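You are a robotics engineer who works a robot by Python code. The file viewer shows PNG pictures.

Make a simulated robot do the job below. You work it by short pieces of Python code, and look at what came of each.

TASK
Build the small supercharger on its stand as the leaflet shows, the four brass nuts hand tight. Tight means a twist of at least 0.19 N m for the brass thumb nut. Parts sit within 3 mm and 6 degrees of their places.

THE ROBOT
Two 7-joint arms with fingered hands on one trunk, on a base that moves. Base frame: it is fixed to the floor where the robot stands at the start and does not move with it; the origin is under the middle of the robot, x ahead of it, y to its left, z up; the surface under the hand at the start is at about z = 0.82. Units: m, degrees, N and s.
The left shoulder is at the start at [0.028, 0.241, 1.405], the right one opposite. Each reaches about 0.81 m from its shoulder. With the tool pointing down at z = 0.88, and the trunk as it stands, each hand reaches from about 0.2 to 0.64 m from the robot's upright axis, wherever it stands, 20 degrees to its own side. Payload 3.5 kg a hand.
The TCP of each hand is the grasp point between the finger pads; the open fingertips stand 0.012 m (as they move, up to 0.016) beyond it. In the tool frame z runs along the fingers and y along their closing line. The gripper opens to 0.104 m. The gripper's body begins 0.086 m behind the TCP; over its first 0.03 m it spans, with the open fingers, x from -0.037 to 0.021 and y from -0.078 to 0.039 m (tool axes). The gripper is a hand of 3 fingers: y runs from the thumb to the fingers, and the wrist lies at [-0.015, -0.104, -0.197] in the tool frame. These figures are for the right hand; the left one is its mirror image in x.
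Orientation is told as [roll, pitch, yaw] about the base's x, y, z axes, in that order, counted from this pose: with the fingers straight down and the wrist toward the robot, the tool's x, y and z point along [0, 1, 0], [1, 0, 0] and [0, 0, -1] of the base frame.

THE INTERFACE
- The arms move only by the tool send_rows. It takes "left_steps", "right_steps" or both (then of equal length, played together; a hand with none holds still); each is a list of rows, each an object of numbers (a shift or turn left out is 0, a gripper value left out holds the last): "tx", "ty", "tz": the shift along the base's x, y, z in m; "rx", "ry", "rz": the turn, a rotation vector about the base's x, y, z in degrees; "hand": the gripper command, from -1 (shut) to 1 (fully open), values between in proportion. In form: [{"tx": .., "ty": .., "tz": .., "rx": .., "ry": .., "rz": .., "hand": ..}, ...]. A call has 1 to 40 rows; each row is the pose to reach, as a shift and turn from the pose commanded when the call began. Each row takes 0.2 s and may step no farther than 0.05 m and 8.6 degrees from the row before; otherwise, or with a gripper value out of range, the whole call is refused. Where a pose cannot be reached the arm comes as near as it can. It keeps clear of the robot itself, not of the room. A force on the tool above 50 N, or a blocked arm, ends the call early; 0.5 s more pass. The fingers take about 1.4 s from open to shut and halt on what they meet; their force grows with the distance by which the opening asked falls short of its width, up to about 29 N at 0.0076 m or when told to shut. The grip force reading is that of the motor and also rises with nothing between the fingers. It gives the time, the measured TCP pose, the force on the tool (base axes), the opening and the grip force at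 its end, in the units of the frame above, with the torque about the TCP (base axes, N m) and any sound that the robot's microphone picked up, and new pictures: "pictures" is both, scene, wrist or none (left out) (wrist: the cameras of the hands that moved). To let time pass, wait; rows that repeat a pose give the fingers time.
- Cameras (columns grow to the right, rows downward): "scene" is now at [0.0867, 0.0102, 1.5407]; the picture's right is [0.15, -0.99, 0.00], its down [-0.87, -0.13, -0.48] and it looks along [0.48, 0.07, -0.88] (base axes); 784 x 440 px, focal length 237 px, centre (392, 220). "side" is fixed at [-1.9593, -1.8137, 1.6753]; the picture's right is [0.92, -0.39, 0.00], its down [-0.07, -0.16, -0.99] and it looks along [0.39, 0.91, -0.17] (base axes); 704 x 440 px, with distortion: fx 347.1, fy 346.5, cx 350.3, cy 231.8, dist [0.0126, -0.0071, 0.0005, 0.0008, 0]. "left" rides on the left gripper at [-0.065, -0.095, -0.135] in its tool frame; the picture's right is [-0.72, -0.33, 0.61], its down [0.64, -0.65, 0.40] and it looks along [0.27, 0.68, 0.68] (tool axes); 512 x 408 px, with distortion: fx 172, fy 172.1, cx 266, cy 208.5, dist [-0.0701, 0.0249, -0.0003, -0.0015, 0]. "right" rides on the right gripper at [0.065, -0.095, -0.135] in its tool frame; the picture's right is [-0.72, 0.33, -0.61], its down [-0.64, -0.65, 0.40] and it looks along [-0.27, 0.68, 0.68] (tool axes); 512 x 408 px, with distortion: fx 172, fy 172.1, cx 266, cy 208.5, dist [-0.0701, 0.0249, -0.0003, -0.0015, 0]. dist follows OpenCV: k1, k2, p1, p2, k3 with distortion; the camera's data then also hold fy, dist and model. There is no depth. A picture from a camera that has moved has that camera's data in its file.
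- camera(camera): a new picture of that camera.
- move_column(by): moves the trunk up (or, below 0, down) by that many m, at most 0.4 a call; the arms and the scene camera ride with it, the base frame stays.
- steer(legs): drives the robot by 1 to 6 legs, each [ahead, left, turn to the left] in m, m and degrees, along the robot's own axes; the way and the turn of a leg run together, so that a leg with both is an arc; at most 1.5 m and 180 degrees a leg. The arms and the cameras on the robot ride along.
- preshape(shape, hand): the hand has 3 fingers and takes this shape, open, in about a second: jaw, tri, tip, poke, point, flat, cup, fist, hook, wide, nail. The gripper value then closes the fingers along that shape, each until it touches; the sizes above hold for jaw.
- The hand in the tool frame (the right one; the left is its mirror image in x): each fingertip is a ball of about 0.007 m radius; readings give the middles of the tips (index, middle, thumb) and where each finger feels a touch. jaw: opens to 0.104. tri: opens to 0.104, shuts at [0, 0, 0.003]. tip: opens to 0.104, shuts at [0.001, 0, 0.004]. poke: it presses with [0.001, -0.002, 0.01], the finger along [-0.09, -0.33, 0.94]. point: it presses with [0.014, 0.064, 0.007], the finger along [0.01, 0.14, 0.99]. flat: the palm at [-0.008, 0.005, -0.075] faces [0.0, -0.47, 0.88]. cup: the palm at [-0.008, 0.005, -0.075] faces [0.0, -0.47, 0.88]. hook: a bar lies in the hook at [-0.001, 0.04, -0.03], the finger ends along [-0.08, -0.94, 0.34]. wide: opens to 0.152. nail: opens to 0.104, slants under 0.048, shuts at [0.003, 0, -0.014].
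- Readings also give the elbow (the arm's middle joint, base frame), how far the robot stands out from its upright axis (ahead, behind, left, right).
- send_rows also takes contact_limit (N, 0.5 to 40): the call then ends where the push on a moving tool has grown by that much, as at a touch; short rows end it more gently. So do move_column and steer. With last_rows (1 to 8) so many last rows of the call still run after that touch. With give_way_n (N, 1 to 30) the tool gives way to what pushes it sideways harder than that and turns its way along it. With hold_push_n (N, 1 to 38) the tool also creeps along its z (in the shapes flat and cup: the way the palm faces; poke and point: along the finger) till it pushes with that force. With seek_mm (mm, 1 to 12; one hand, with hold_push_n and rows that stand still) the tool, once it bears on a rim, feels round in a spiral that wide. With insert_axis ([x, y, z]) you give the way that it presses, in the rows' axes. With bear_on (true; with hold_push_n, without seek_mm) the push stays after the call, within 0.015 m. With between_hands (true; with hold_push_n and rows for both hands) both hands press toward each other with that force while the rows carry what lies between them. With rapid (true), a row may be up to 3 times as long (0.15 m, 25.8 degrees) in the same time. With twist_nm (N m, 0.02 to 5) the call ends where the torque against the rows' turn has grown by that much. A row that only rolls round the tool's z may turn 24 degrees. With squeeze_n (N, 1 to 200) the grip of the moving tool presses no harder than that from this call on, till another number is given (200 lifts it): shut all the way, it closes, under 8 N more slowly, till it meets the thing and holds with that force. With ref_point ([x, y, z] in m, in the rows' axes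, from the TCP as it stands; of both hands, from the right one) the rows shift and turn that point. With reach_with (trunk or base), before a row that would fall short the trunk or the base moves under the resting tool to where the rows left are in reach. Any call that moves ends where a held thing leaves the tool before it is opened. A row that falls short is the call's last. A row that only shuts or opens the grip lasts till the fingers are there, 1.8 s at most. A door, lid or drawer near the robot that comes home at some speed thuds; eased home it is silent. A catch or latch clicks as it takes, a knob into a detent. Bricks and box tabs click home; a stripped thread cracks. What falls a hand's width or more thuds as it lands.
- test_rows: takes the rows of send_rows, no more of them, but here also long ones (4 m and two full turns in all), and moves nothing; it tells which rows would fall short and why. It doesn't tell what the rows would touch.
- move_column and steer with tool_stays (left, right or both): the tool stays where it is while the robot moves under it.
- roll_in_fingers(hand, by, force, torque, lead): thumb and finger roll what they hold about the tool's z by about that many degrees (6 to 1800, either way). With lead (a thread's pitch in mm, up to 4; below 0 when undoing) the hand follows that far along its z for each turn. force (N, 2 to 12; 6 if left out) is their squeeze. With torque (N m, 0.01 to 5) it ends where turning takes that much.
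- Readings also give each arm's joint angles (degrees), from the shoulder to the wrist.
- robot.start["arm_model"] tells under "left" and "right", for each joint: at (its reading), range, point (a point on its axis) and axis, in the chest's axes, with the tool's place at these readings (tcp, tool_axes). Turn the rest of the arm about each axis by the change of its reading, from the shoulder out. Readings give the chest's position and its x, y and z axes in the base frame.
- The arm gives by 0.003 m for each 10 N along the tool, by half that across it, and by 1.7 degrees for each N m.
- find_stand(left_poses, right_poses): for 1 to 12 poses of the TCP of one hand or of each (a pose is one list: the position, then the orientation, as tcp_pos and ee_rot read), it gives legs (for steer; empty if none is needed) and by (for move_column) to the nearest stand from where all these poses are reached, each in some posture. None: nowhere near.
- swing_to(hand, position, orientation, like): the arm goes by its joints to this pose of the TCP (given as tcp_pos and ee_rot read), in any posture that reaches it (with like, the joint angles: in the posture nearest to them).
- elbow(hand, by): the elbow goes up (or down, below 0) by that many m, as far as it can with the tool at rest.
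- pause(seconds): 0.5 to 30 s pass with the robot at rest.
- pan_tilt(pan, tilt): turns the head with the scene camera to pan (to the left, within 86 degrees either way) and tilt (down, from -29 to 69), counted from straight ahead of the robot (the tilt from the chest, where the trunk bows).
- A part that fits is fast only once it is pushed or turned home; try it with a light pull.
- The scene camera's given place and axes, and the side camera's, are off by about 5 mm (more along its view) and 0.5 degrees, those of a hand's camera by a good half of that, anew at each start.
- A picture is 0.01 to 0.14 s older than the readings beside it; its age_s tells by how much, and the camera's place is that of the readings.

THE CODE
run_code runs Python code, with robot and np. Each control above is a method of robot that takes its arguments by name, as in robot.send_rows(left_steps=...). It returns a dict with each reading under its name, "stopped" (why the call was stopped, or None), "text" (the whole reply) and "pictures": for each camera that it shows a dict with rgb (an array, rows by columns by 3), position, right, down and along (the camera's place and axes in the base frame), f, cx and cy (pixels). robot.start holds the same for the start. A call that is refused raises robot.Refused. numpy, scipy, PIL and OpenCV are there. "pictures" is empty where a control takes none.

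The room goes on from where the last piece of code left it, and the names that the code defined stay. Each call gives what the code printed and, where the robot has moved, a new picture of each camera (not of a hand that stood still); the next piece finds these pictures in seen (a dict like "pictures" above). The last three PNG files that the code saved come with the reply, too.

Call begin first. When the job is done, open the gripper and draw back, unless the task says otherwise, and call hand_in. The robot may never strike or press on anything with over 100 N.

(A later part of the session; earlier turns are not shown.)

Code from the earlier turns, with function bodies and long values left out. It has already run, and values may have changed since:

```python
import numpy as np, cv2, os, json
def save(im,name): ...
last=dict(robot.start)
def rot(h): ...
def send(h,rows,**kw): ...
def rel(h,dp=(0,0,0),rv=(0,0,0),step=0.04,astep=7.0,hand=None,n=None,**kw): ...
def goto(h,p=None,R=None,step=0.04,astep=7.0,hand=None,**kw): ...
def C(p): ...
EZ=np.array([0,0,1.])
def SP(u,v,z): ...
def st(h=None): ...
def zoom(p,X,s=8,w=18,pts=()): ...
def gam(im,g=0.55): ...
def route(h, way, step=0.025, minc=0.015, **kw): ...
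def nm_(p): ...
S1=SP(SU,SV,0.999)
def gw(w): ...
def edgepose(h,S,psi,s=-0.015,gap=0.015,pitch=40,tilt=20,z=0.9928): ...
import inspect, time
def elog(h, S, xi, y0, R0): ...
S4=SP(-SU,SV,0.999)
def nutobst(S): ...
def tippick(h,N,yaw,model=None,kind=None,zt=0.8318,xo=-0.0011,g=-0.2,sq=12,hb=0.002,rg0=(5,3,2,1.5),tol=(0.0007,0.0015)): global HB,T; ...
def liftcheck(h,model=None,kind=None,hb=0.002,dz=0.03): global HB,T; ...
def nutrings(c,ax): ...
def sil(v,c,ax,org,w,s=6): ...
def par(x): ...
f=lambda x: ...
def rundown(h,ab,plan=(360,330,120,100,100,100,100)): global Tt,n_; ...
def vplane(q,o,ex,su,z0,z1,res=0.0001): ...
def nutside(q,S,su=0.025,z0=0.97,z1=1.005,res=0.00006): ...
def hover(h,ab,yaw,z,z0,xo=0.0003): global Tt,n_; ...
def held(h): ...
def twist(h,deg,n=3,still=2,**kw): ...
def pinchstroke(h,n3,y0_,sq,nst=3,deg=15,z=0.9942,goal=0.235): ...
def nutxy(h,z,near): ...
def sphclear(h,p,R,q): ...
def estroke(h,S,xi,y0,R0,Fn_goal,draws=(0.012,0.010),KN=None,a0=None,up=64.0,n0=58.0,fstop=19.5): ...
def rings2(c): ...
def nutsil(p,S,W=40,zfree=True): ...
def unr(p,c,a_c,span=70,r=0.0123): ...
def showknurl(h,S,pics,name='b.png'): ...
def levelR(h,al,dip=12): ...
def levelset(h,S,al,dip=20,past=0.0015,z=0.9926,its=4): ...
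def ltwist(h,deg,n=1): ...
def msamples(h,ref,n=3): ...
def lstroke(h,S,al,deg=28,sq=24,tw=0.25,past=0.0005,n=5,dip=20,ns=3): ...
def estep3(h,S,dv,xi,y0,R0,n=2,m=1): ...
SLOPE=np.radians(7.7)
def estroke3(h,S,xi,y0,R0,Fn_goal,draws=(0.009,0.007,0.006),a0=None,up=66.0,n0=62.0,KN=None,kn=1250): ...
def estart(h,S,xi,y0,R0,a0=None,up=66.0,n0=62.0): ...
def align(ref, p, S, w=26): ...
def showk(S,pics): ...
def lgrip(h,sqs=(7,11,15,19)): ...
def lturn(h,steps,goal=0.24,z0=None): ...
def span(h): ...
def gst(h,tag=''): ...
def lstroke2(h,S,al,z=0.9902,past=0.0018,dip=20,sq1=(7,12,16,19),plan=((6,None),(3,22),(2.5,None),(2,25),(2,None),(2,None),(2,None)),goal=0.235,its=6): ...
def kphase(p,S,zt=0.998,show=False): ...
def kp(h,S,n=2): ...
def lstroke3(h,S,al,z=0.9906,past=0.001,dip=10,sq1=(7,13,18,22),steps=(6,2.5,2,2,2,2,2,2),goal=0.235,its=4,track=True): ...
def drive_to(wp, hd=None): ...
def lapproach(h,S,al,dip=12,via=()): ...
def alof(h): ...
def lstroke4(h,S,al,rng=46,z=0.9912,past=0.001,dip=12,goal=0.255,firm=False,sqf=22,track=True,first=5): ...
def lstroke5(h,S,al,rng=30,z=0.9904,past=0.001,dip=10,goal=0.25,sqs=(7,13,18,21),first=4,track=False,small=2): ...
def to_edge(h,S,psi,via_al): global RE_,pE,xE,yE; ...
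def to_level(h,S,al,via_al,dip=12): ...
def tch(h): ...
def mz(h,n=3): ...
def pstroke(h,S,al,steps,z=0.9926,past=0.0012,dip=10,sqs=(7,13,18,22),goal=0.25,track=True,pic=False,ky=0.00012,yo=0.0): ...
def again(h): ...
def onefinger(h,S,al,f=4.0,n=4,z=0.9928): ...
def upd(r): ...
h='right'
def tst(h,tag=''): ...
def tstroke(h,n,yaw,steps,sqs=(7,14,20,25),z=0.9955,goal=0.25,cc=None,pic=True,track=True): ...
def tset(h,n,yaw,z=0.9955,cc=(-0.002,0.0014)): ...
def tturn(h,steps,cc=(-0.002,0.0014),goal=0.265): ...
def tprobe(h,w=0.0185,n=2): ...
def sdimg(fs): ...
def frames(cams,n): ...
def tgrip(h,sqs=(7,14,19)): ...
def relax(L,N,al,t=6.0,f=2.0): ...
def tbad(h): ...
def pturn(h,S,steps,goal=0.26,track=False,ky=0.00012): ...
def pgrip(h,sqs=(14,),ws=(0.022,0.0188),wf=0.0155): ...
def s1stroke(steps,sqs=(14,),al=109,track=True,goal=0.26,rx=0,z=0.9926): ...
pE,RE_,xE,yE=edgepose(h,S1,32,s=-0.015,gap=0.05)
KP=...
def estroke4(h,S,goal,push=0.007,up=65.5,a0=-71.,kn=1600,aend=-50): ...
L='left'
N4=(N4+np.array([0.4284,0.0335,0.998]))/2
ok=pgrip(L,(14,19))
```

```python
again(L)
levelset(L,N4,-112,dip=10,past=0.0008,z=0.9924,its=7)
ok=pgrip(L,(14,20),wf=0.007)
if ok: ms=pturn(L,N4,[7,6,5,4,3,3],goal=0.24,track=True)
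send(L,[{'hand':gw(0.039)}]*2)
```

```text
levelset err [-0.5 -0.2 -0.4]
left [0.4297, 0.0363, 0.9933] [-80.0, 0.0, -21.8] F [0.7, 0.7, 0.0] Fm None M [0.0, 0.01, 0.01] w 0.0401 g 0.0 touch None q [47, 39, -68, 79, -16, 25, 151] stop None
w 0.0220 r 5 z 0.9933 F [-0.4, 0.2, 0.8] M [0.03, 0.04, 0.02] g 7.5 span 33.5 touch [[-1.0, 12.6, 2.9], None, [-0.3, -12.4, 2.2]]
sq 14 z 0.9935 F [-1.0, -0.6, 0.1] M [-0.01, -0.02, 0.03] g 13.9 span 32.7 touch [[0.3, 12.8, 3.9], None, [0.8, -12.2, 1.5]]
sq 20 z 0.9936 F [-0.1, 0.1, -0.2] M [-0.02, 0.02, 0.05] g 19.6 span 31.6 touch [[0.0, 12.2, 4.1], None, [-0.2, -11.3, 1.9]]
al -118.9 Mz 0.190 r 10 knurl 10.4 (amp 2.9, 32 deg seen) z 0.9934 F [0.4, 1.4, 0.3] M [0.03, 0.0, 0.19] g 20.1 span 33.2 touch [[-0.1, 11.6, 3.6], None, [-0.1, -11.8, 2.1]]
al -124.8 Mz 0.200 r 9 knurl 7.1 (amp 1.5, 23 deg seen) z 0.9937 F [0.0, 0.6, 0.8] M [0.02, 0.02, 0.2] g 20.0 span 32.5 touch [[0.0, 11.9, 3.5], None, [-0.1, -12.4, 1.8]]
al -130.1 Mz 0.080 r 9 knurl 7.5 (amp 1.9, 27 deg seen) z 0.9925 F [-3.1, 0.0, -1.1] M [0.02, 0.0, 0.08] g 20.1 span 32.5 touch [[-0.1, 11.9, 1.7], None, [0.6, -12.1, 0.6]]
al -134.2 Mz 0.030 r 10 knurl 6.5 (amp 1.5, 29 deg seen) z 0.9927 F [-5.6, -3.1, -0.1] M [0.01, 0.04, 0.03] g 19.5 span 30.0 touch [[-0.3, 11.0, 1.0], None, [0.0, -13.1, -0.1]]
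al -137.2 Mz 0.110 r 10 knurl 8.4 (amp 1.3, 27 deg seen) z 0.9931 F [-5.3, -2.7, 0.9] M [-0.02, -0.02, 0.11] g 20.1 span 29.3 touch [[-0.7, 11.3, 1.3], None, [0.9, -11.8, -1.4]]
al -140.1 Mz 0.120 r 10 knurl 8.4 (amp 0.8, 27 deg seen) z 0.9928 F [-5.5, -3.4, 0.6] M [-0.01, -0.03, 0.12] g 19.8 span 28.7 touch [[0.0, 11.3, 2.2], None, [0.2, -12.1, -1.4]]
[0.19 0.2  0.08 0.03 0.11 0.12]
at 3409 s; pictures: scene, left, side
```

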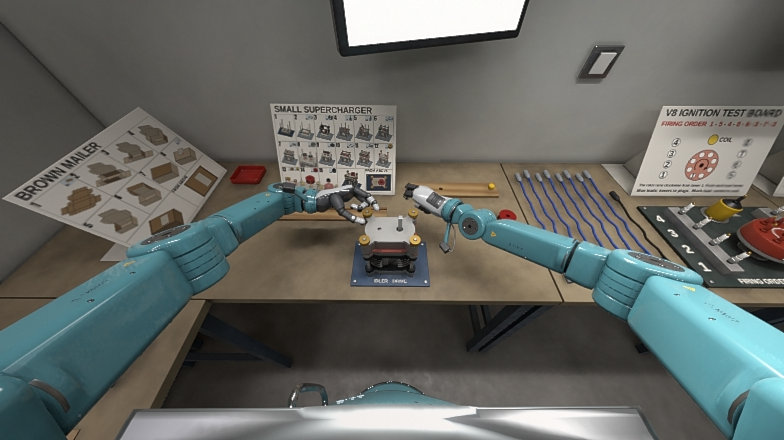

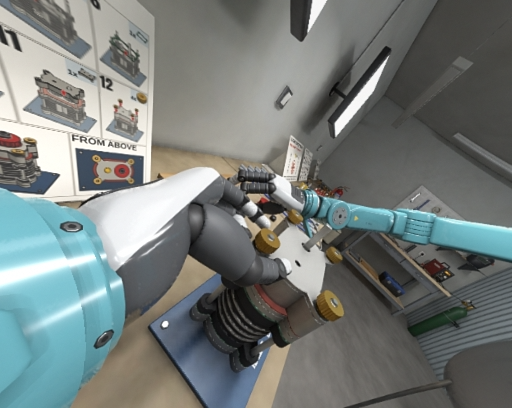

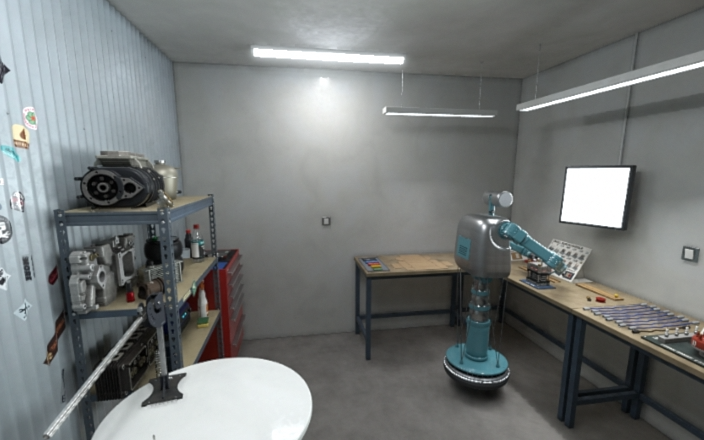

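```python
def snatch(h,S,al,tw=0.27,sq=21,wf=0.011,angs=(2,7,14,22,29),z=0.9926,past=0.0006,dip=10,k=True):
    t00=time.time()
    levelset(h,S,al,dip=dip,past=past,z=z,its=6)
    if k: print('before',kp(h,S,3))
    send(h,[{'hand':gw(0.028)}]*2,squeeze_n=sq)
    rows=[{'rz':-float(a)} for a in angs];rows[0]['hand']=gw(wf);rows.append({'rz':-float(angs[-1]+2),'hand':gw(0.037)})
    kw={'twist_nm':tw} if tw else {}
    t0=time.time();s0=last['time']
    r=send(h,rows,ref_point=[float(a) for a in rot(h)[:,2]*0.003],**kw);zz=rot(h)[:,2]
    gst(h,'al %.1f r %.0f sim %.1f'%(np.degrees(np.arctan2(zz[1],zz[0])),(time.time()-t0)/(last['time']-s0),last['time']-s0))
    if r['stopped']: send(h,[{'hand':gw(0.037)}]*2)
    gst(h,'open');print('wall',round(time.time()-t00),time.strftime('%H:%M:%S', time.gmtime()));return r['stopped']
again(L)
s=snatch(L,N4,-112)
again(L);levelset(L,N4,-112,dip=10,past=0.0006,z=0.9926,its=4);print('after',kp(L,N4,3))
```

```text
levelset err [-0.2  1.3  1.1]
left [0.4301, 0.035, 0.992] [-80.2, -0.1, -22.4] F [0.4, -0.5, 0.4] Fm None M [-0.01, 0.03, 0.0] w 0.0378 g 0.1 touch None q [47, 39, -69, 78, -15, 26, 150] stop None
before knurl 8.4 (amp 1.4, 52 deg seen)
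>>  | stopped in row 6 (left hand): the torque grew by the amount asked; the commanded pose is now the measured one
STOPPED: stopped in row 6 (left hand): the torque grew by the amount asked; the commanded pose is now the measured one
al -140.5 r 8 sim 1.9 z 0.9894 F [-1.1, 0.5, 0.8] M [0.01, -0.04, 0.06] g 0.2 span 37.6 touch [None, None, [-0.1, -15.3, 0.0]]
open z 0.9900 F [0.6, -0.5, -0.5] M [-0.02, 0.02, 0.04] g 0.1 span 53.1 touch []
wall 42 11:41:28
levelset err [-1.4  0.1 -0.6]
left [0.4308, 0.0364, 0.9935] [-80.0, 0.1, -22.1] F [-0.4, 0.6, 0.6] Fm None M [-0.01, 0.0, 0.0] w 0.0425 g 0.1 touch None q [48, 40, -69, 79, -14, 26, 151] stop None
after knurl 9.4 (amp 2.4, 52 deg seen)
at 3427 s; pictures: scene, left, side
```

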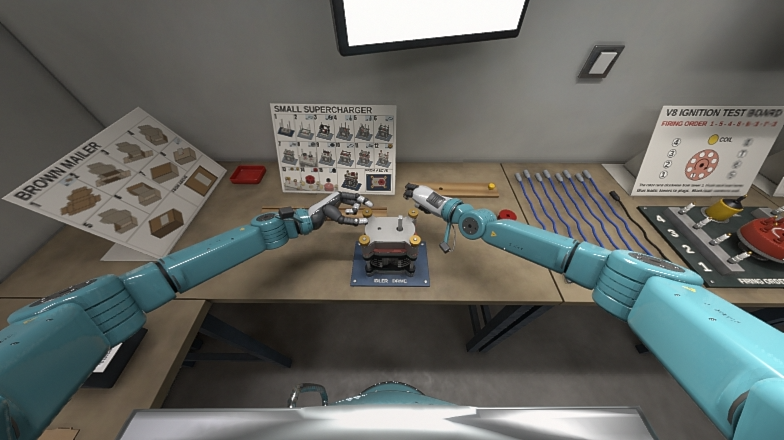

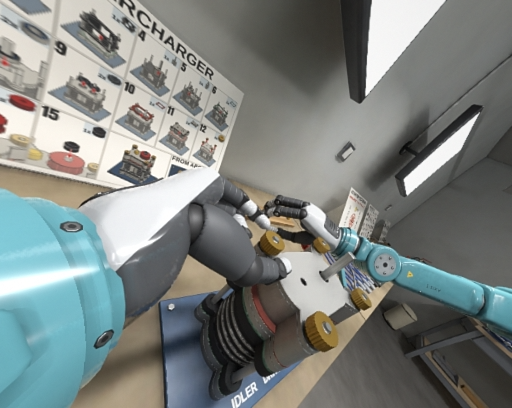

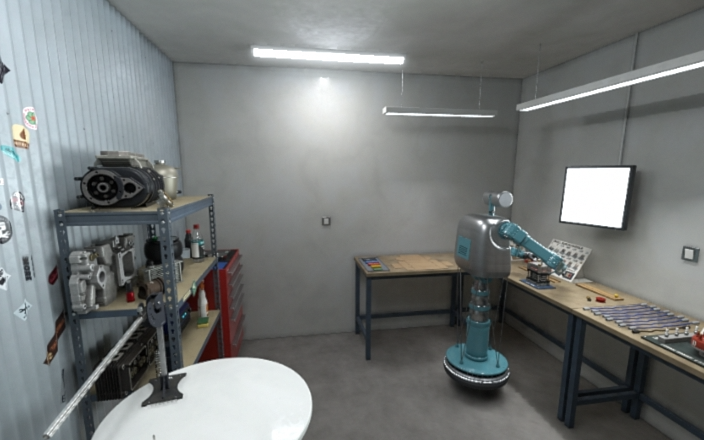

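```python
s=snatch(L,N4,-112,z=0.9932,angs=(1,4,9,15,21,27))
again(L);levelset(L,N4,-112,dip=10,past=0.0006,z=0.9926,its=4);print('after',kp(L,N4,3))
```

```text
levelset err [ 0.8 -1.4 -0. ]
left [0.4277, 0.0378, 0.9938] [-80.5, 0.1, -21.6] F [0.0, -0.1, 0.3] Fm None M [0.0, 0.0, 0.02] w 0.0425 g 0.1 touch None q [47, 40, -69, 79, -14, 25, 150] stop None
before knurl 9.1 (amp 1.3, 52 deg seen)
>>  | stopped in row 7 (left hand): the torque grew by the amount asked; the commanded pose is now the measured one
STOPPED: stopped in row 7 (left hand): the torque grew by the amount asked; the commanded pose is now the measured one
al -137.5 r 9 sim 1.9 z 0.9934 F [-0.1, 0.5, -0.1] M [-0.02, 0.02, 0.04] g 0.1 span 39.1 touch [None, None, [-1.1, -13.2, 0.4]]
open z 0.9929 F [-0.5, -0.1, 0.7] M [0.0, 0.01, 0.0] g 0.0 span 52.9 touch []
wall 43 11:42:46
levelset err [-0.5 -1.1  1.3]
left [0.4305, 0.0373, 0.9913] [-79.9, 0.2, -22.1] F [-0.1, -0.2, -0.4] Fm None M [-0.01, 0.03, 0.0] w 0.0409 g 0.0 touch None q [48, 40, -70, 79, -14, 25, 150] stop None
after knurl 5.7 (amp 1.3, 52 deg seen)
at 3439 s; pictures: scene, side
```

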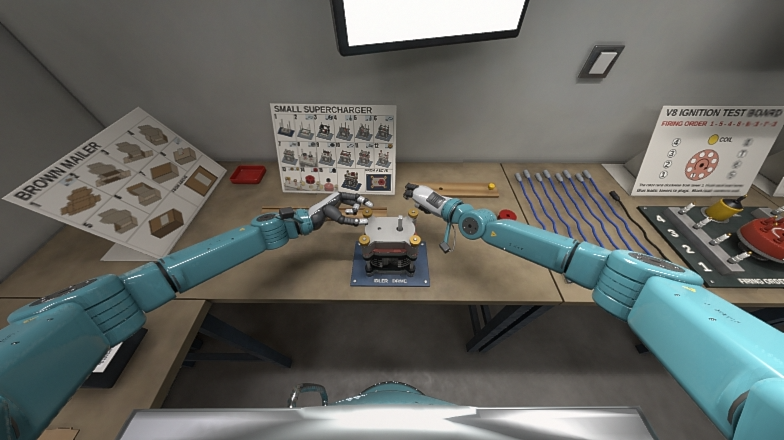

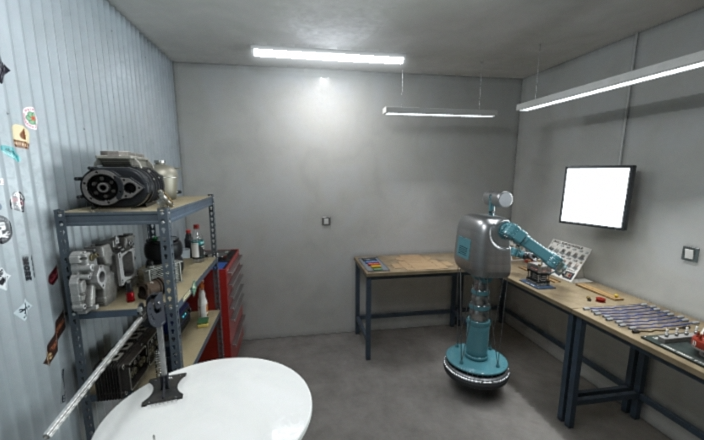

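```python
rel(L,-rot(L)[:,2]*0.06,step=0.02)
send(L,[{'hand':gw(0.028)}]*2)
angs=(1,4,9,15,21,27);rows=[{'rz':-float(a)} for a in angs];rows[0]['hand']=gw(0.011);rows.append({'rz':-29.,'hand':gw(0.037)})
r=send(L,rows,twist_nm=0.27);print('free air:',r['stopped'])
rel(L,rv=[0,0,29])
h='right'
ok=to_level(h,S1,105,70,dip=10);print(ok)
N1_=lapproach(h,S1,105,dip=10);print(N1_)
```

```text
free air: None
worst (0.04, 'nuts', 0, array([ 0.413, -0.121,  1.001]))
goto err [-0.0005 -0.0031 -0.0015] [-0.2  0.1 -0.2]
True
worst (0.04, 'nuts', 0, array([ 0.413, -0.121,  1.001]))
right [0.4143, -0.1226, 0.9994] [80.0, -0.2, 14.9] F [-1.0, 1.2, 0.7] Fm None M [0.03, -0.03, 0.03] w 0.0401 g 0.1 touch None q [68, 28, -96, 42, 3, 64, 145] stop None
pos [ 0.4008 -0.0806  0.998 ] yaw 90.00 tilt(x,y) 0.00 0.00 uv [60.1 42.1] n [48] mad 0.30 sd [0.17 0.23]
nominal [ 0.4016 -0.0786  0.999 ]
[ 0.4008 -0.0806  0.998 ]
at 3454 s; pictures: scene, right, left, side, a.png
```

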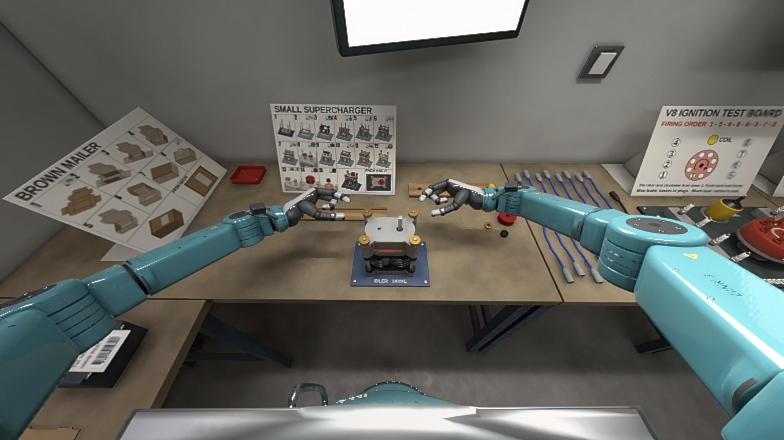

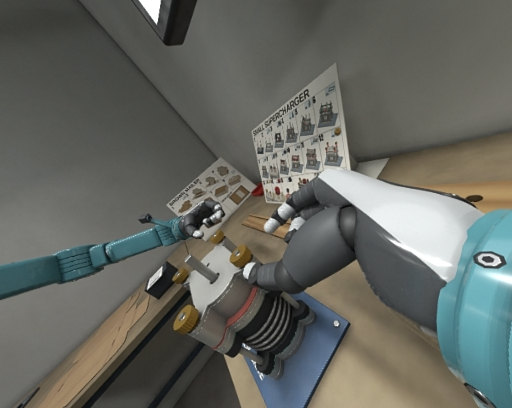

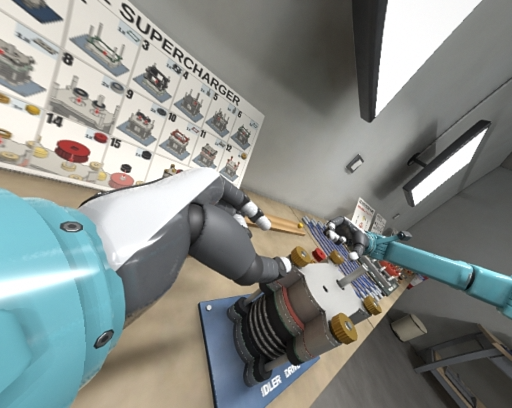

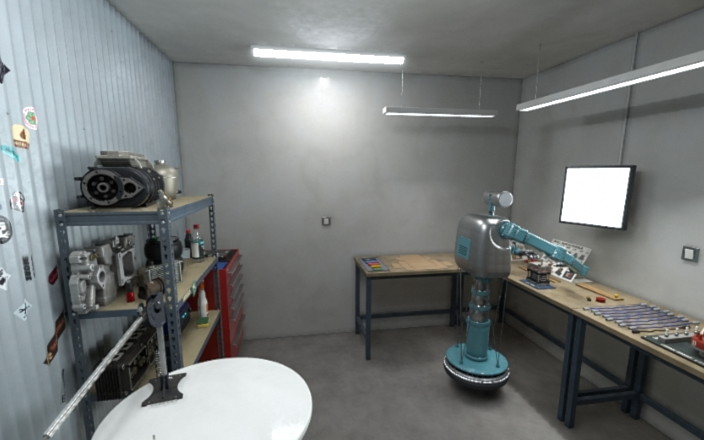

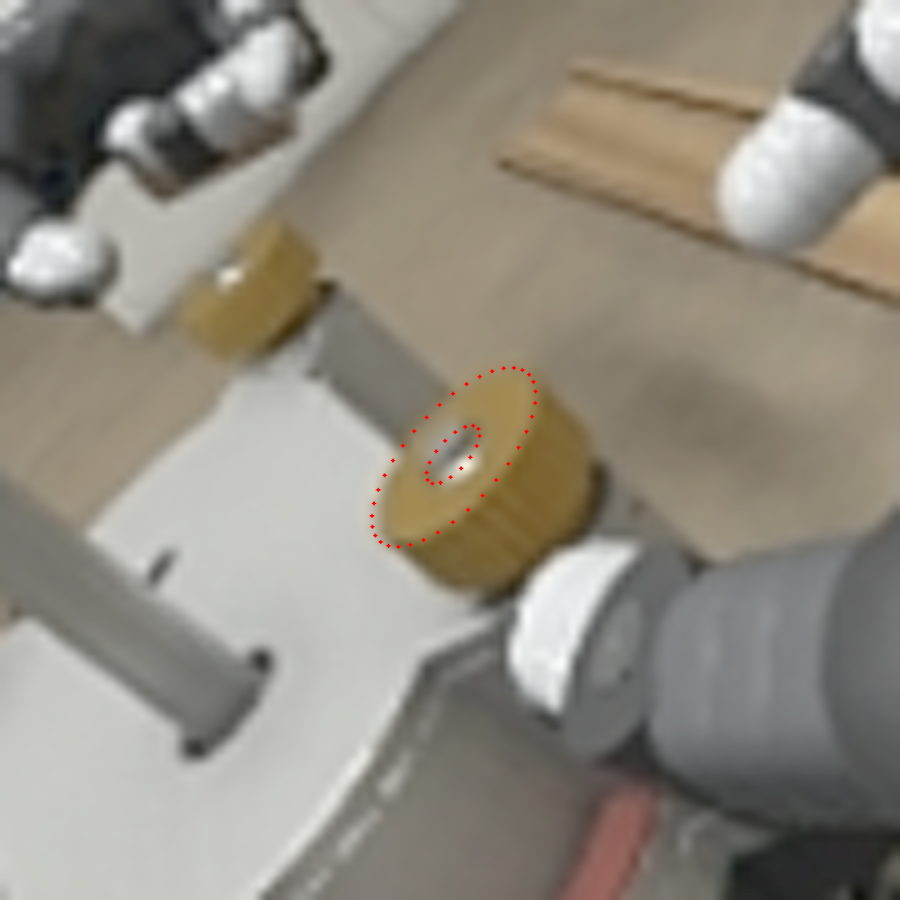

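```python
n1=np.array([0.4013,-0.0787,0.998])
for i in range(2):
    s=snatch(h,n1,108,z=0.9930,angs=(1,5,11,18,25,31),past=0.0008,sq=19,wf=0.012)
    if np.linalg.norm(last[h+'_wrist_force'])>4: break
    again(h)
```

```text
levelset err [-0.   0.4 -0.6]
right [0.4016, -0.0811, 0.9945] [80.1, -0.2, 18.1] F [0.1, 0.0, -0.1] Fm None M [-0.02, 0.0, 0.0] w 0.0401 g 0.0 touch None q [67, 27, -96, 47, 2, 60, 144] stop None
before knurl 5.1 (amp 0.2, 52 deg seen)
al 75.2 r 9 sim 1.9 z 0.9956 F [-0.3, -0.5, 0.1] M [0.01, 0.02, 0.05] g 0.0 span 35.8 touch [None, None, [-0.2, -11.7, 2.7]]
open z 0.9956 F [-0.3, -0.5, 0.1] M [0.01, 0.02, 0.05] g 0.0 span 35.8 touch [None, None, [-0.2, -11.7, 2.7]]
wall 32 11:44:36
levelset err [ 0.5 -0.3 -0.5]
right [0.4016, -0.0807, 0.9944] [80.3, -0.1, 17.9] F [0.1, 0.7, -0.5] Fm None M [0.02, 0.0, -0.01] w 0.0401 g 0.0 touch None q [67, 27, -97, 48, 4, 60, 143] stop None
before knurl 0.5 (amp 0.8, 52 deg seen)
al 74.8 r 9 sim 2.3 z 0.9958 F [1.1, 0.7, 0.0] M [0.02, -0.02, 0.04] g 0.1 span 54.2 touch []
open z 0.9958 F [1.1, 0.7, 0.0] M [0.02, -0.02, 0.04] g 0.1 span 54.2 touch []
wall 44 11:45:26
at 3475 s; pictures: scene, right, side
```

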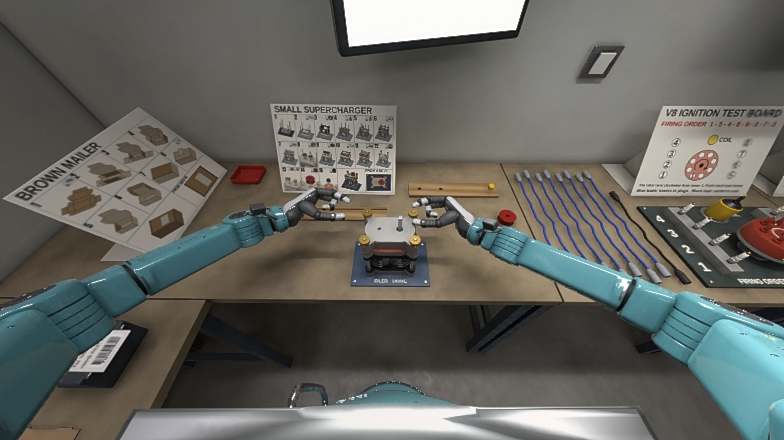

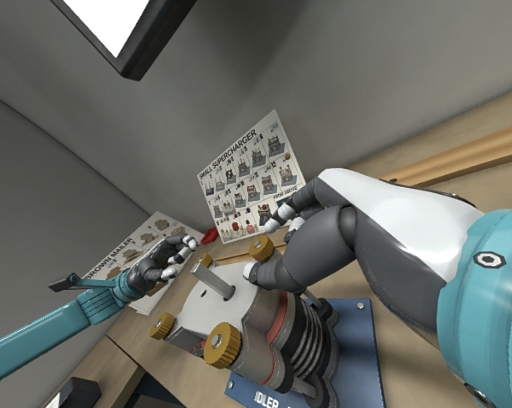

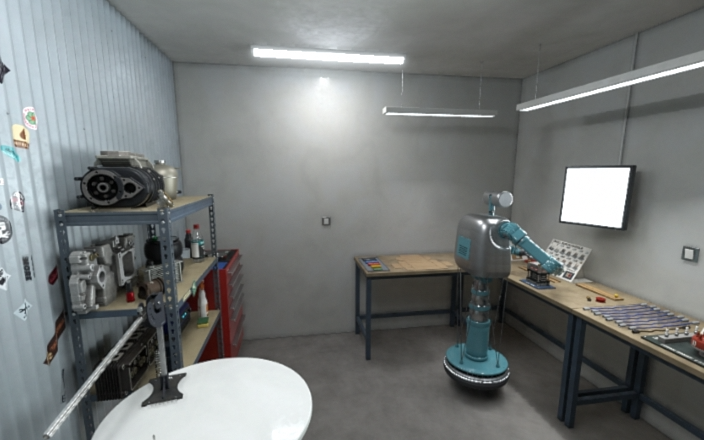

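```python
for i in range(3):
    s=snatch(h,n1,108,z=0.9920,angs=(1,5,11,18,25,31),past=0.0008,sq=20,wf=0.012,k=False)
    send(h,[{'hand':gw(0.040)}]*2);print('   end',kp(h,n1,3))
    if np.linalg.norm(last[h+'_wrist_force'])>4 or s: break
    again(h)
```

```text
levelset err [-0.3  0.2 -0. ]
right [0.4017, -0.0813, 0.9929] [79.9, 0.4, 18.0] F [-0.6, -0.1, -0.4] Fm None M [0.02, 0.04, -0.02] w 0.0389 g 0.0 touch None q [68, 27, -99, 48, 5, 60, 143] stop None
al 75.1 r 8 sim 1.9 z 0.9915 F [0.1, 0.8, 0.3] M [-0.01, 0.04, 0.0] g 0.1 span 37.3 touch [None, None, [0.5, -11.5, 2.7]]
open z 0.9915 F [0.1, 0.8, 0.3] M [-0.01, 0.04, 0.0] g 0.1 span 37.3 touch [None, None, [0.5, -11.5, 2.7]]
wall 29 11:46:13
   end knurl 9.1 (amp 1.2, 52 deg seen)
levelset err [ 0.2 -0.7  0.1]
right [0.4019, -0.0797, 0.9935] [79.9, -0.1, 18.3] F [-0.3, -0.4, 0.4] Fm None M [0.01, 0.0, -0.01] w 0.04 g 0.0 touch None q [69, 27, -100, 48, 6, 60, 142] stop None
al 75.5 r 9 sim 1.9 z 0.9982 F [-13.3, 5.1, 8.3] M [-0.02, -0.01, -0.02] g 0.1 span 16.1 touch [[1.1, 3.8, -0.5], None, None]
open z 0.9982 F [-13.3, 5.1, 8.3] M [-0.02, -0.01, -0.02] g 0.1 span 16.1 touch [[1.1, 3.8, -0.5], None, None]
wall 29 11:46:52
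   end knurl 2.6 (amp 1.2, 52 deg seen)
levelset err [-0.1  0.7 -0.1]
right [0.4013, -0.0818, 0.9927] [79.8, 0.1, 18.1] F [0.0, -0.2, 0.4] Fm None M [-0.03, -0.01, 0.0] w 0.039 g 0.0 touch None q [69, 27, -102, 47, 8, 60, 142] stop None
al 75.2 r 9 sim 2.3 z 0.9924 F [0.4, 0.0, 0.2] M [-0.02, -0.02, -0.01] g 0.0 span 54.3 touch []
open z 0.9924 F [0.4, 0.0, 0.2] M [-0.02, -0.02, -0.01] g 0.0 span 54.3 touch []
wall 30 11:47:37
   end knurl 8.5 (amp 2.1, 52 deg seen)
at 3503 s; pictures: scene, side
```

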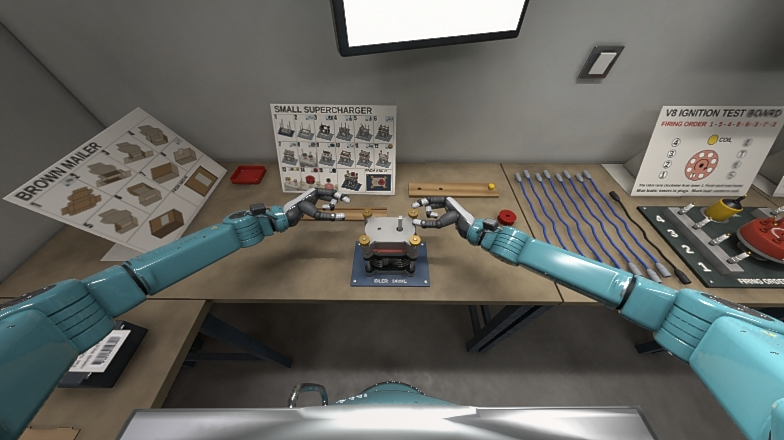

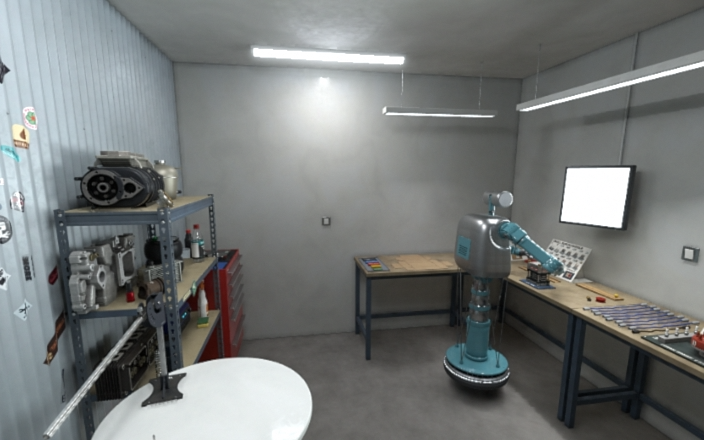

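```python
for i in range(2):
    again(h)
    s=snatch(h,n1,108,z=0.9916,angs=(1,5,11,18,25,31),past=0.0003,sq=19,wf=0.012,k=False,tw=0.18)
    send(h,[{'hand':gw(0.040)}]*2);print('   end',kp(h,n1,3))
    if np.linalg.norm(last[h+'_wrist_force'])>4 or s: break
```

```text
levelset err [ 0.3 -0.  -0.6]
right [0.4004, -0.0821, 0.9923] [80.3, 0.0, 18.0] F [0.7, 0.4, 0.7] Fm None M [-0.01, 0.01, -0.02] w 0.04 g 0.1 touch None q [69, 27, -102, 47, 9, 61, 141] stop None
al 74.9 r 8 sim 1.9 z 0.9927 F [0.0, 1.0, 0.1] M [-0.02, 0.0, -0.01] g 0.2 span 36.1 touch []
open z 0.9927 F [0.0, 1.0, 0.1] M [-0.02, 0.0, -0.01] g 0.2 span 36.1 touch []
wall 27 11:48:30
   end knurl 8.9 (amp 1.5, 52 deg seen)
levelset err [-0.7 -0.1 -0.2]
right [0.4021, -0.0819, 0.9929] [80.1, -0.2, 17.9] F [-0.1, 0.6, 0.2] Fm None M [0.02, 0.0, 0.0] w 0.0416 g 0.0 touch None q [70, 27, -103, 47, 10, 60, 141] stop None
al 75.2 r 8 sim 2.7 z 0.9916 F [-1.1, 0.9, -0.8] M [0.0, 0.02, 0.0] g 0.1 span 51.4 touch []
open z 0.9916 F [-1.1, 0.9, -0.8] M [0.0, 0.02, 0.0] g 0.1 span 51.4 touch []
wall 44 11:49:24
   end knurl 10.3 (amp 1.5, 52 deg seen)
at 3524 s; pictures: scene, right, side
```

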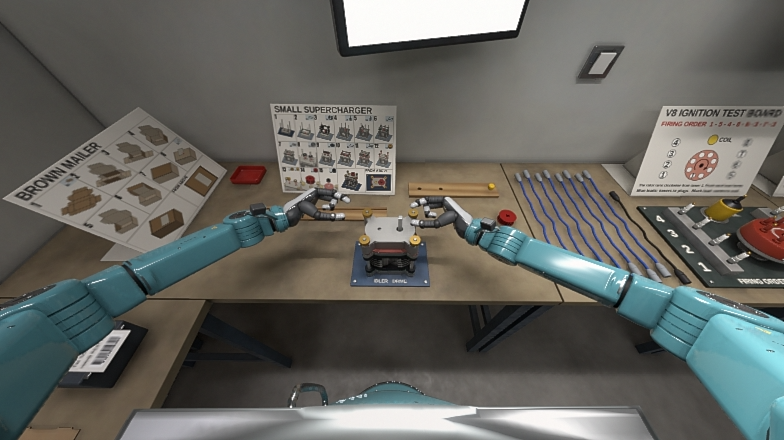

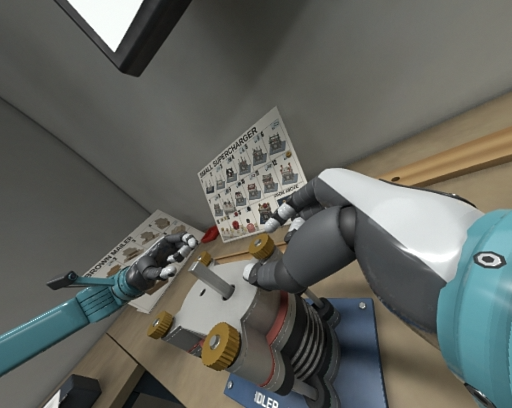

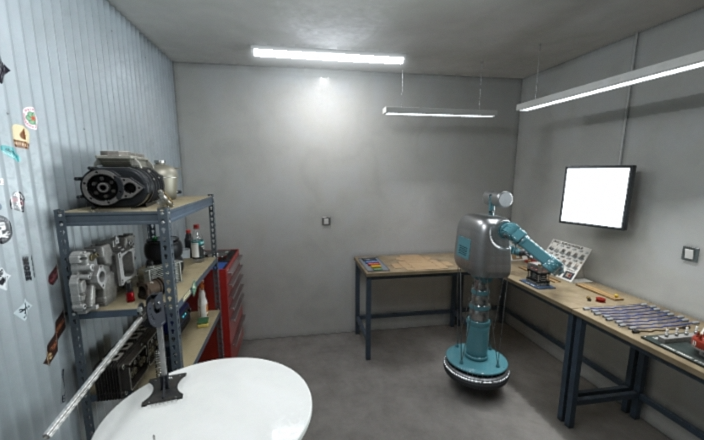

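```python
again(h)
levelset(h,n1,106,dip=10,past=0.0005,z=0.9918,its=7)
ok=pgrip(h,(14,19),wf=0.011)
if ok: ms=pturn(h,n1,[8,7,6,5,4],goal=0.24,track=True)
send(h,[{'hand':gw(0.039)}]*2)
```

```text
levelset err [-0.   0.4  0.2]
right [0.4019, -0.0817, 0.9918] [79.7, 0.1, 16.3] F [-0.2, 0.2, -0.4] Fm None M [0.01, -0.01, 0.03] w 0.0403 g 0.1 touch None q [70, 28, -104, 51, 11, 57, 140] stop None
w 0.0220 r 8 z 0.9918 F [0.1, 0.3, -0.1] M [0.01, 0.01, -0.02] g 0.1 span 39.1 touch []
w 0.0188 r 10 z 0.9918 F [-1.3, 0.2, 0.6] M [-0.01, -0.01, 0.03] g 8.2 span 33.5 touch [[0.1, 13.2, 2.2], None, [0.0, -11.3, 4.4]]
sq 14 z 0.9919 F [-1.1, -0.4, 0.5] M [0.02, 0.0, 0.06] g 14.2 span 33.1 touch [[0.2, 12.4, 2.9], None, [0.5, -11.9, 3.4]]
sq 19 z 0.9913 F [-1.8, -0.6, -0.5] M [-0.04, 0.05, 0.07] g 18.8 span 32.3 touch [[2.0, 12.6, 3.1], None, [-0.1, -11.3, 4.4]]
al 98.8 Mz 0.210 r 9 knurl 10.6 (amp 0.6, 32 deg seen) z 0.9925 F [-4.2, -1.5, 0.4] M [-0.03, 0.05, 0.21] g 19.0 span 32.6 touch [[0.8, 14.4, 3.7], None, [-0.6, -10.1, 3.7]]
al 91.3 Mz 0.000 r 10 knurl 0.3 (amp 0.3, 25 deg seen) z 0.9936 F [-1.8, -4.8, 0.6] M [-0.01, 0.0, 0.0] g 19.0 span 30.0 touch [[0.3, 11.2, 4.9], None, [-0.9, -11.1, 4.1]]
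al 85.2 Mz 0.190 r 11 knurl 11.2 (amp 0.1, 21 deg seen) z 0.9940 F [-3.9, -6.6, 0.7] M [-0.02, 0.02, 0.19] g 18.9 span 30.0 touch [[-0.1, 12.0, 5.0], None, [-0.3, -10.8, 5.1]]
al 80.5 Mz 0.150 r 9 knurl 11.6 (amp 0.2, 19 deg seen) z 0.9927 F [-2.0, -8.8, 0.3] M [-0.02, 0.01, 0.15] g 18.7 span 30.5 touch [[0.2, 12.3, 4.2], None, [-0.3, -10.4, 5.0]]
al 76.4 Mz 0.240 r 10 knurl 10.7 (amp 0.8, 17 deg seen) z 0.9922 F [-3.9, -9.5, 0.3] M [-0.04, 0.03, 0.24] g 18.9 span 29.3 touch [[2.2, 11.8, 3.7], None, [0.6, -10.4, 4.6]]
[0.21 0.   0.19 0.15 0.24]
at 3541 s; pictures: scene, right, side
```

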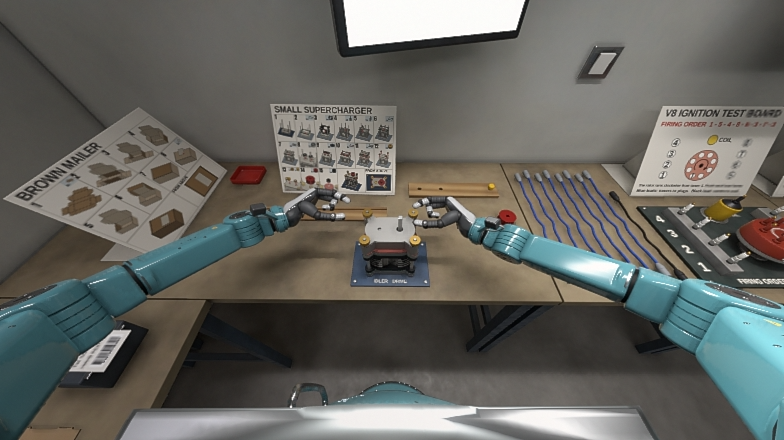

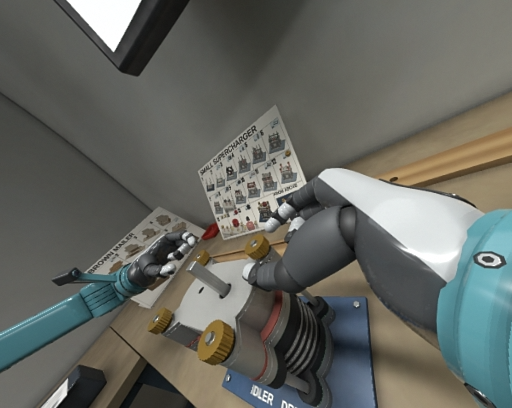

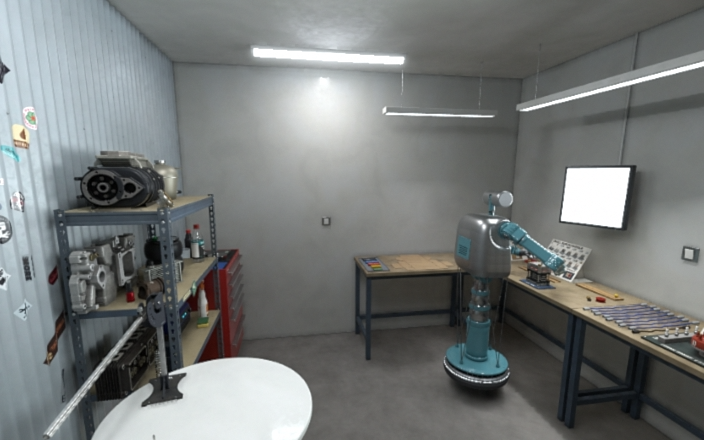

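```python
for i in range(2):
    again(h)
    s=snatch(h,n1,108,z=0.9916,angs=(0.5,1,2,4,9,16,23,30,33),past=0.0008,sq=20,wf=0.0115,k=False,tw=0.27)
    send(h,[{'hand':gw(0.040)}]*2);print('   end',kp(h,n1,3))
    if np.linalg.norm(last[h+'_wrist_force'])>4: break
```

```text
levelset err [ 0.5  0.2 -0.5]
right [0.4012, -0.0814, 0.9923] [79.6, 0.2, 17.9] F [0.7, 0.4, -0.2] Fm None M [-0.02, -0.01, 0.0] w 0.0384 g 0.1 touch None q [71, 27, -107, 48, 13, 60, 140] stop None
al 73.3 r 9 sim 2.5 z 0.9989 F [-18.0, -2.1, 12.5] M [0.01, 0.02, -0.07] g 0.0 span 26.6 touch [[-1.4, 3.1, 0.3], None, None]
open z 0.9989 F [-18.0, -2.1, 12.5] M [0.01, 0.02, -0.07] g 0.0 span 26.6 touch [[-1.4, 3.1, 0.3], None, None]
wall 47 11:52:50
   end knurl 0.9 (amp 0.5, 52 deg seen)
levelset err [0.  1.  0.1]
right [0.4013, -0.0818, 0.9923] [79.9, -0.1, 18.1] F [-0.2, -0.3, -0.5] Fm None M [0.03, -0.01, 0.0] w 0.0409 g 0.0 touch None q [71, 26, -108, 47, 14, 61, 139] stop None
al 73.0 r 9 sim 3.7 z 0.9920 F [-0.1, 0.0, -1.0] M [0.02, -0.02, -0.02] g 0.1 span 53.7 touch []
open z 0.9920 F [-0.1, 0.0, -1.0] M [0.02, -0.02, -0.02] g 0.1 span 53.7 touch []
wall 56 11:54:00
   end knurl 9.5 (amp 1.9, 52 deg seen)
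at 3566 s; pictures: scene, right, side
```

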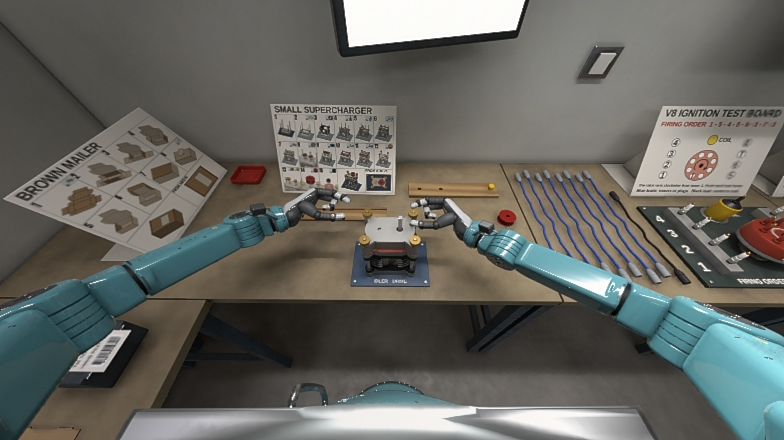

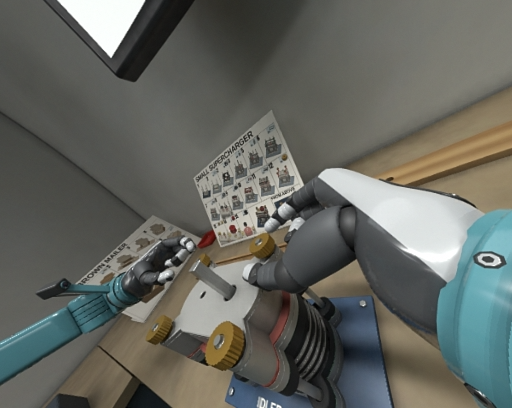

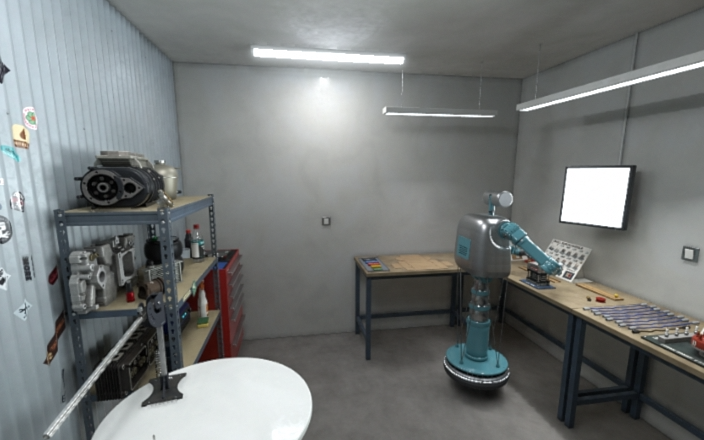

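```python
again(h)
levelset(h,n1,104,dip=10,past=0.0010,z=0.9914,its=7)
ok=pgrip(h,(16,),wf=0.012)
if ok: ms=pturn(h,n1,[7,5,4,4,4,4],goal=0.245,track=True,ky=0.00018)
send(h,[{'hand':gw(0.039)}]*2); print(kp(h,n1,3))
```

```text
levelset err [ 0.2  0.2 -0.6]
right [0.4015, -0.0806, 0.9925] [80.3, -0.4, 14.4] F [0.4, -0.3, 0.6] Fm None M [-0.02, -0.01, 0.03] w 0.0399 g 0.0 touch None q [71, 29, -107, 54, 17, 55, 136] stop None
w 0.0220 r 6 z 0.9925 F [-0.2, -0.4, 0.0] M [-0.01, -0.03, -0.01] g 4.9 span 33.8 touch [[0.0, 12.1, 1.1], None, [0.0, -10.9, 4.0]]
sq 16 z 0.9924 F [-1.3, -1.1, -0.6] M [-0.01, 0.02, 0.04] g 15.8 span 33.0 touch [[0.1, 13.0, 1.8], None, [0.3, -10.8, 4.3]]
al 97.6 Mz 0.170 r 9 knurl 10.6 (amp 1.2, 37 deg seen) z 0.9942 F [-1.9, -0.4, 0.9] M [-0.03, 0.05, 0.17] g 16.0 span 34.1 touch [[-0.6, 14.0, 0.9], None, [-0.2, -10.8, 3.1]]
al 92.3 Mz 0.060 r 8 knurl 11.0 (amp 1.3, 35 deg seen) z 0.9928 F [-1.6, -0.6, -0.3] M [0.01, 0.0, 0.06] g 16.0 span 34.9 touch [[0.6, 13.9, 5.0], None, [0.4, -11.0, 3.8]]
al 88.0 Mz 0.080 r 8 knurl 10.8 (amp 0.7, 32 deg seen) z 0.9921 F [-3.5, -4.6, -0.2] M [0.01, 0.01, 0.08] g 16.2 span 33.3 touch [[0.8, 12.9, 4.6], None, [-0.1, -10.7, 4.0]]
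al 84.4 Mz 0.050 r 9 knurl 10.2 (amp 0.6, 32 deg seen) z 0.9924 F [0.6, -4.5, -0.7] M [-0.01, 0.01, 0.05] g 16.1 span 33.2 touch [[0.8, 12.6, 3.8], None, [-0.2, -10.8, 2.7]]
al 80.0 Mz -0.020 r 9 knurl 10.6 (amp 2.1, 34 deg seen) z 0.9927 F [-0.2, -3.2, 0.4] M [0.01, 0.02, -0.02] g 15.9 span 33.2 touch [[1.5, 12.4, 4.2], None, [-0.2, -11.1, 1.4]]
al 76.4 Mz -0.010 r 9 knurl 10.3 (amp 1.5, 33 deg seen) z 0.9924 F [1.8, -1.4, -1.0] M [-0.02, 0.0, -0.01] g 15.6 span 32.2 touch [[0.6, 13.2, 4.4], None, [-0.6, -10.5, 2.2]]
[ 0.17  0.06  0.08  0.05 -0.02 -0.01]
knurl 9.3 (amp 1.9, 52 deg seen)
at 3580 s; pictures: scene, right, side
```

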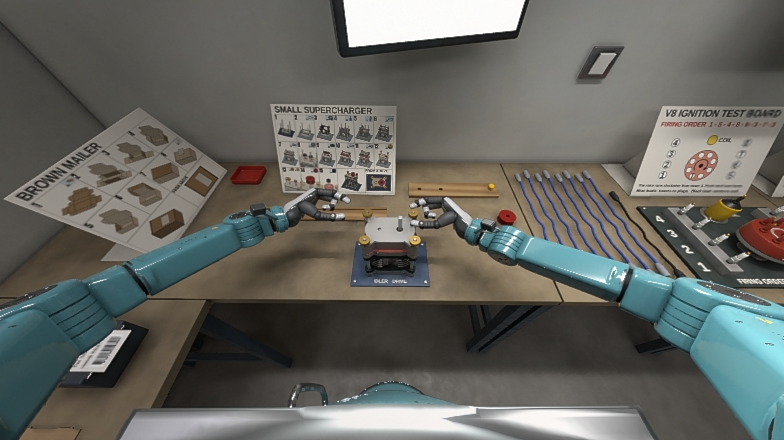

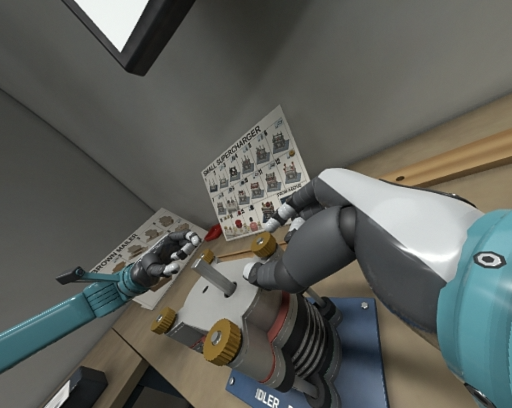

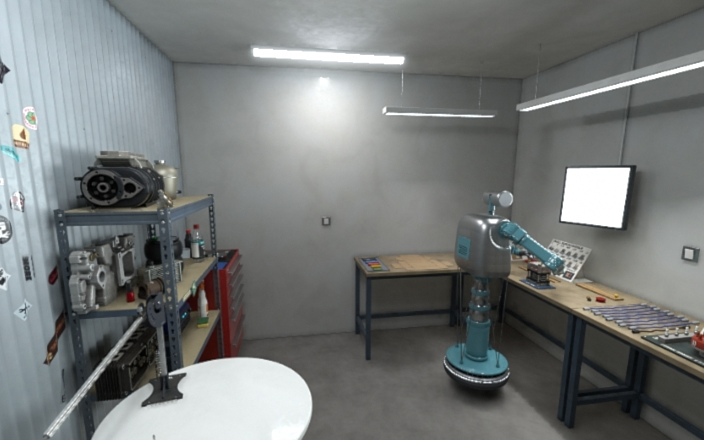

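```python
again(h)
levelset(h,n1,112,dip=10,past=0.0008,z=0.9912,its=7)
ok=pgrip(h,(14,19,23),wf=0.009)
ms=[]
if ok:
    for d in [4,3,3,2,2,2,2]:
        ms+=pturn(h,n1,[d],track=True,ky=0.00015);t=tch(h)
        if t is None or t[0][0]>0.0035 or (len(ms)>1 and ms[-1]<max(ms)-0.09) or np.mean(ms[-2:])>0.265 or span(h)<0.027: break
send(h,[{'hand':gw(0.039)}]*2); st(h); print(np.round(ms,2), kp(h,n1,3))
```

```text
levelset err [-0.6  0.1  0.1]
right [0.403, -0.0817, 0.992] [80.2, -0.1, 22.0] F [-0.5, 1.2, -0.1] Fm None M [0.0, 0.02, 0.0] w 0.0415 g 0.1 touch None q [72, 20, -112, 36, 16, 70, 140] stop None
w 0.0220 r 6 z 0.9922 F [-1.2, -0.1, 0.7] M [0.0, -0.01, 0.01] g 4.2 span 32.8 touch [[1.8, 11.0, 2.9], None, [0.8, -11.9, 3.1]]
sq 14 z 0.9923 F [-0.4, 0.3, 0.2] M [-0.01, 0.01, 0.01] g 14.0 span 33.0 touch [[-0.1, 11.9, 1.9], None, [-0.4, -11.7, 2.7]]
sq 19 z 0.9923 F [-0.5, -0.9, 0.4] M [0.01, -0.02, 0.05] g 18.9 span 32.7 touch [[0.0, 12.3, 3.3], None, [-0.9, -11.1, 3.3]]
sq 23 z 0.9942 F [-11.3, -4.1, 6.9] M [-0.04, -0.02, 0.02] g 23.0 span 20.2 touch [[6.1, 1.0, -0.9], None, [-0.7, -9.2, 2.2]]
right [0.4005, -0.0797, 0.9946] [80.1, -0.1, 22.3] F [0.2, 0.3, -0.2] Fm [-10.62, -5.14, 8.38] M [-0.02, -0.01, 0.01] w 0.0418 g 0.0 touch None q [72, 21, -112, 37, 16, 70, 140] stop None
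[] knurl 4.3 (amp 0.6, 52 deg seen)
at 3595 s; pictures: scene, right, side
```

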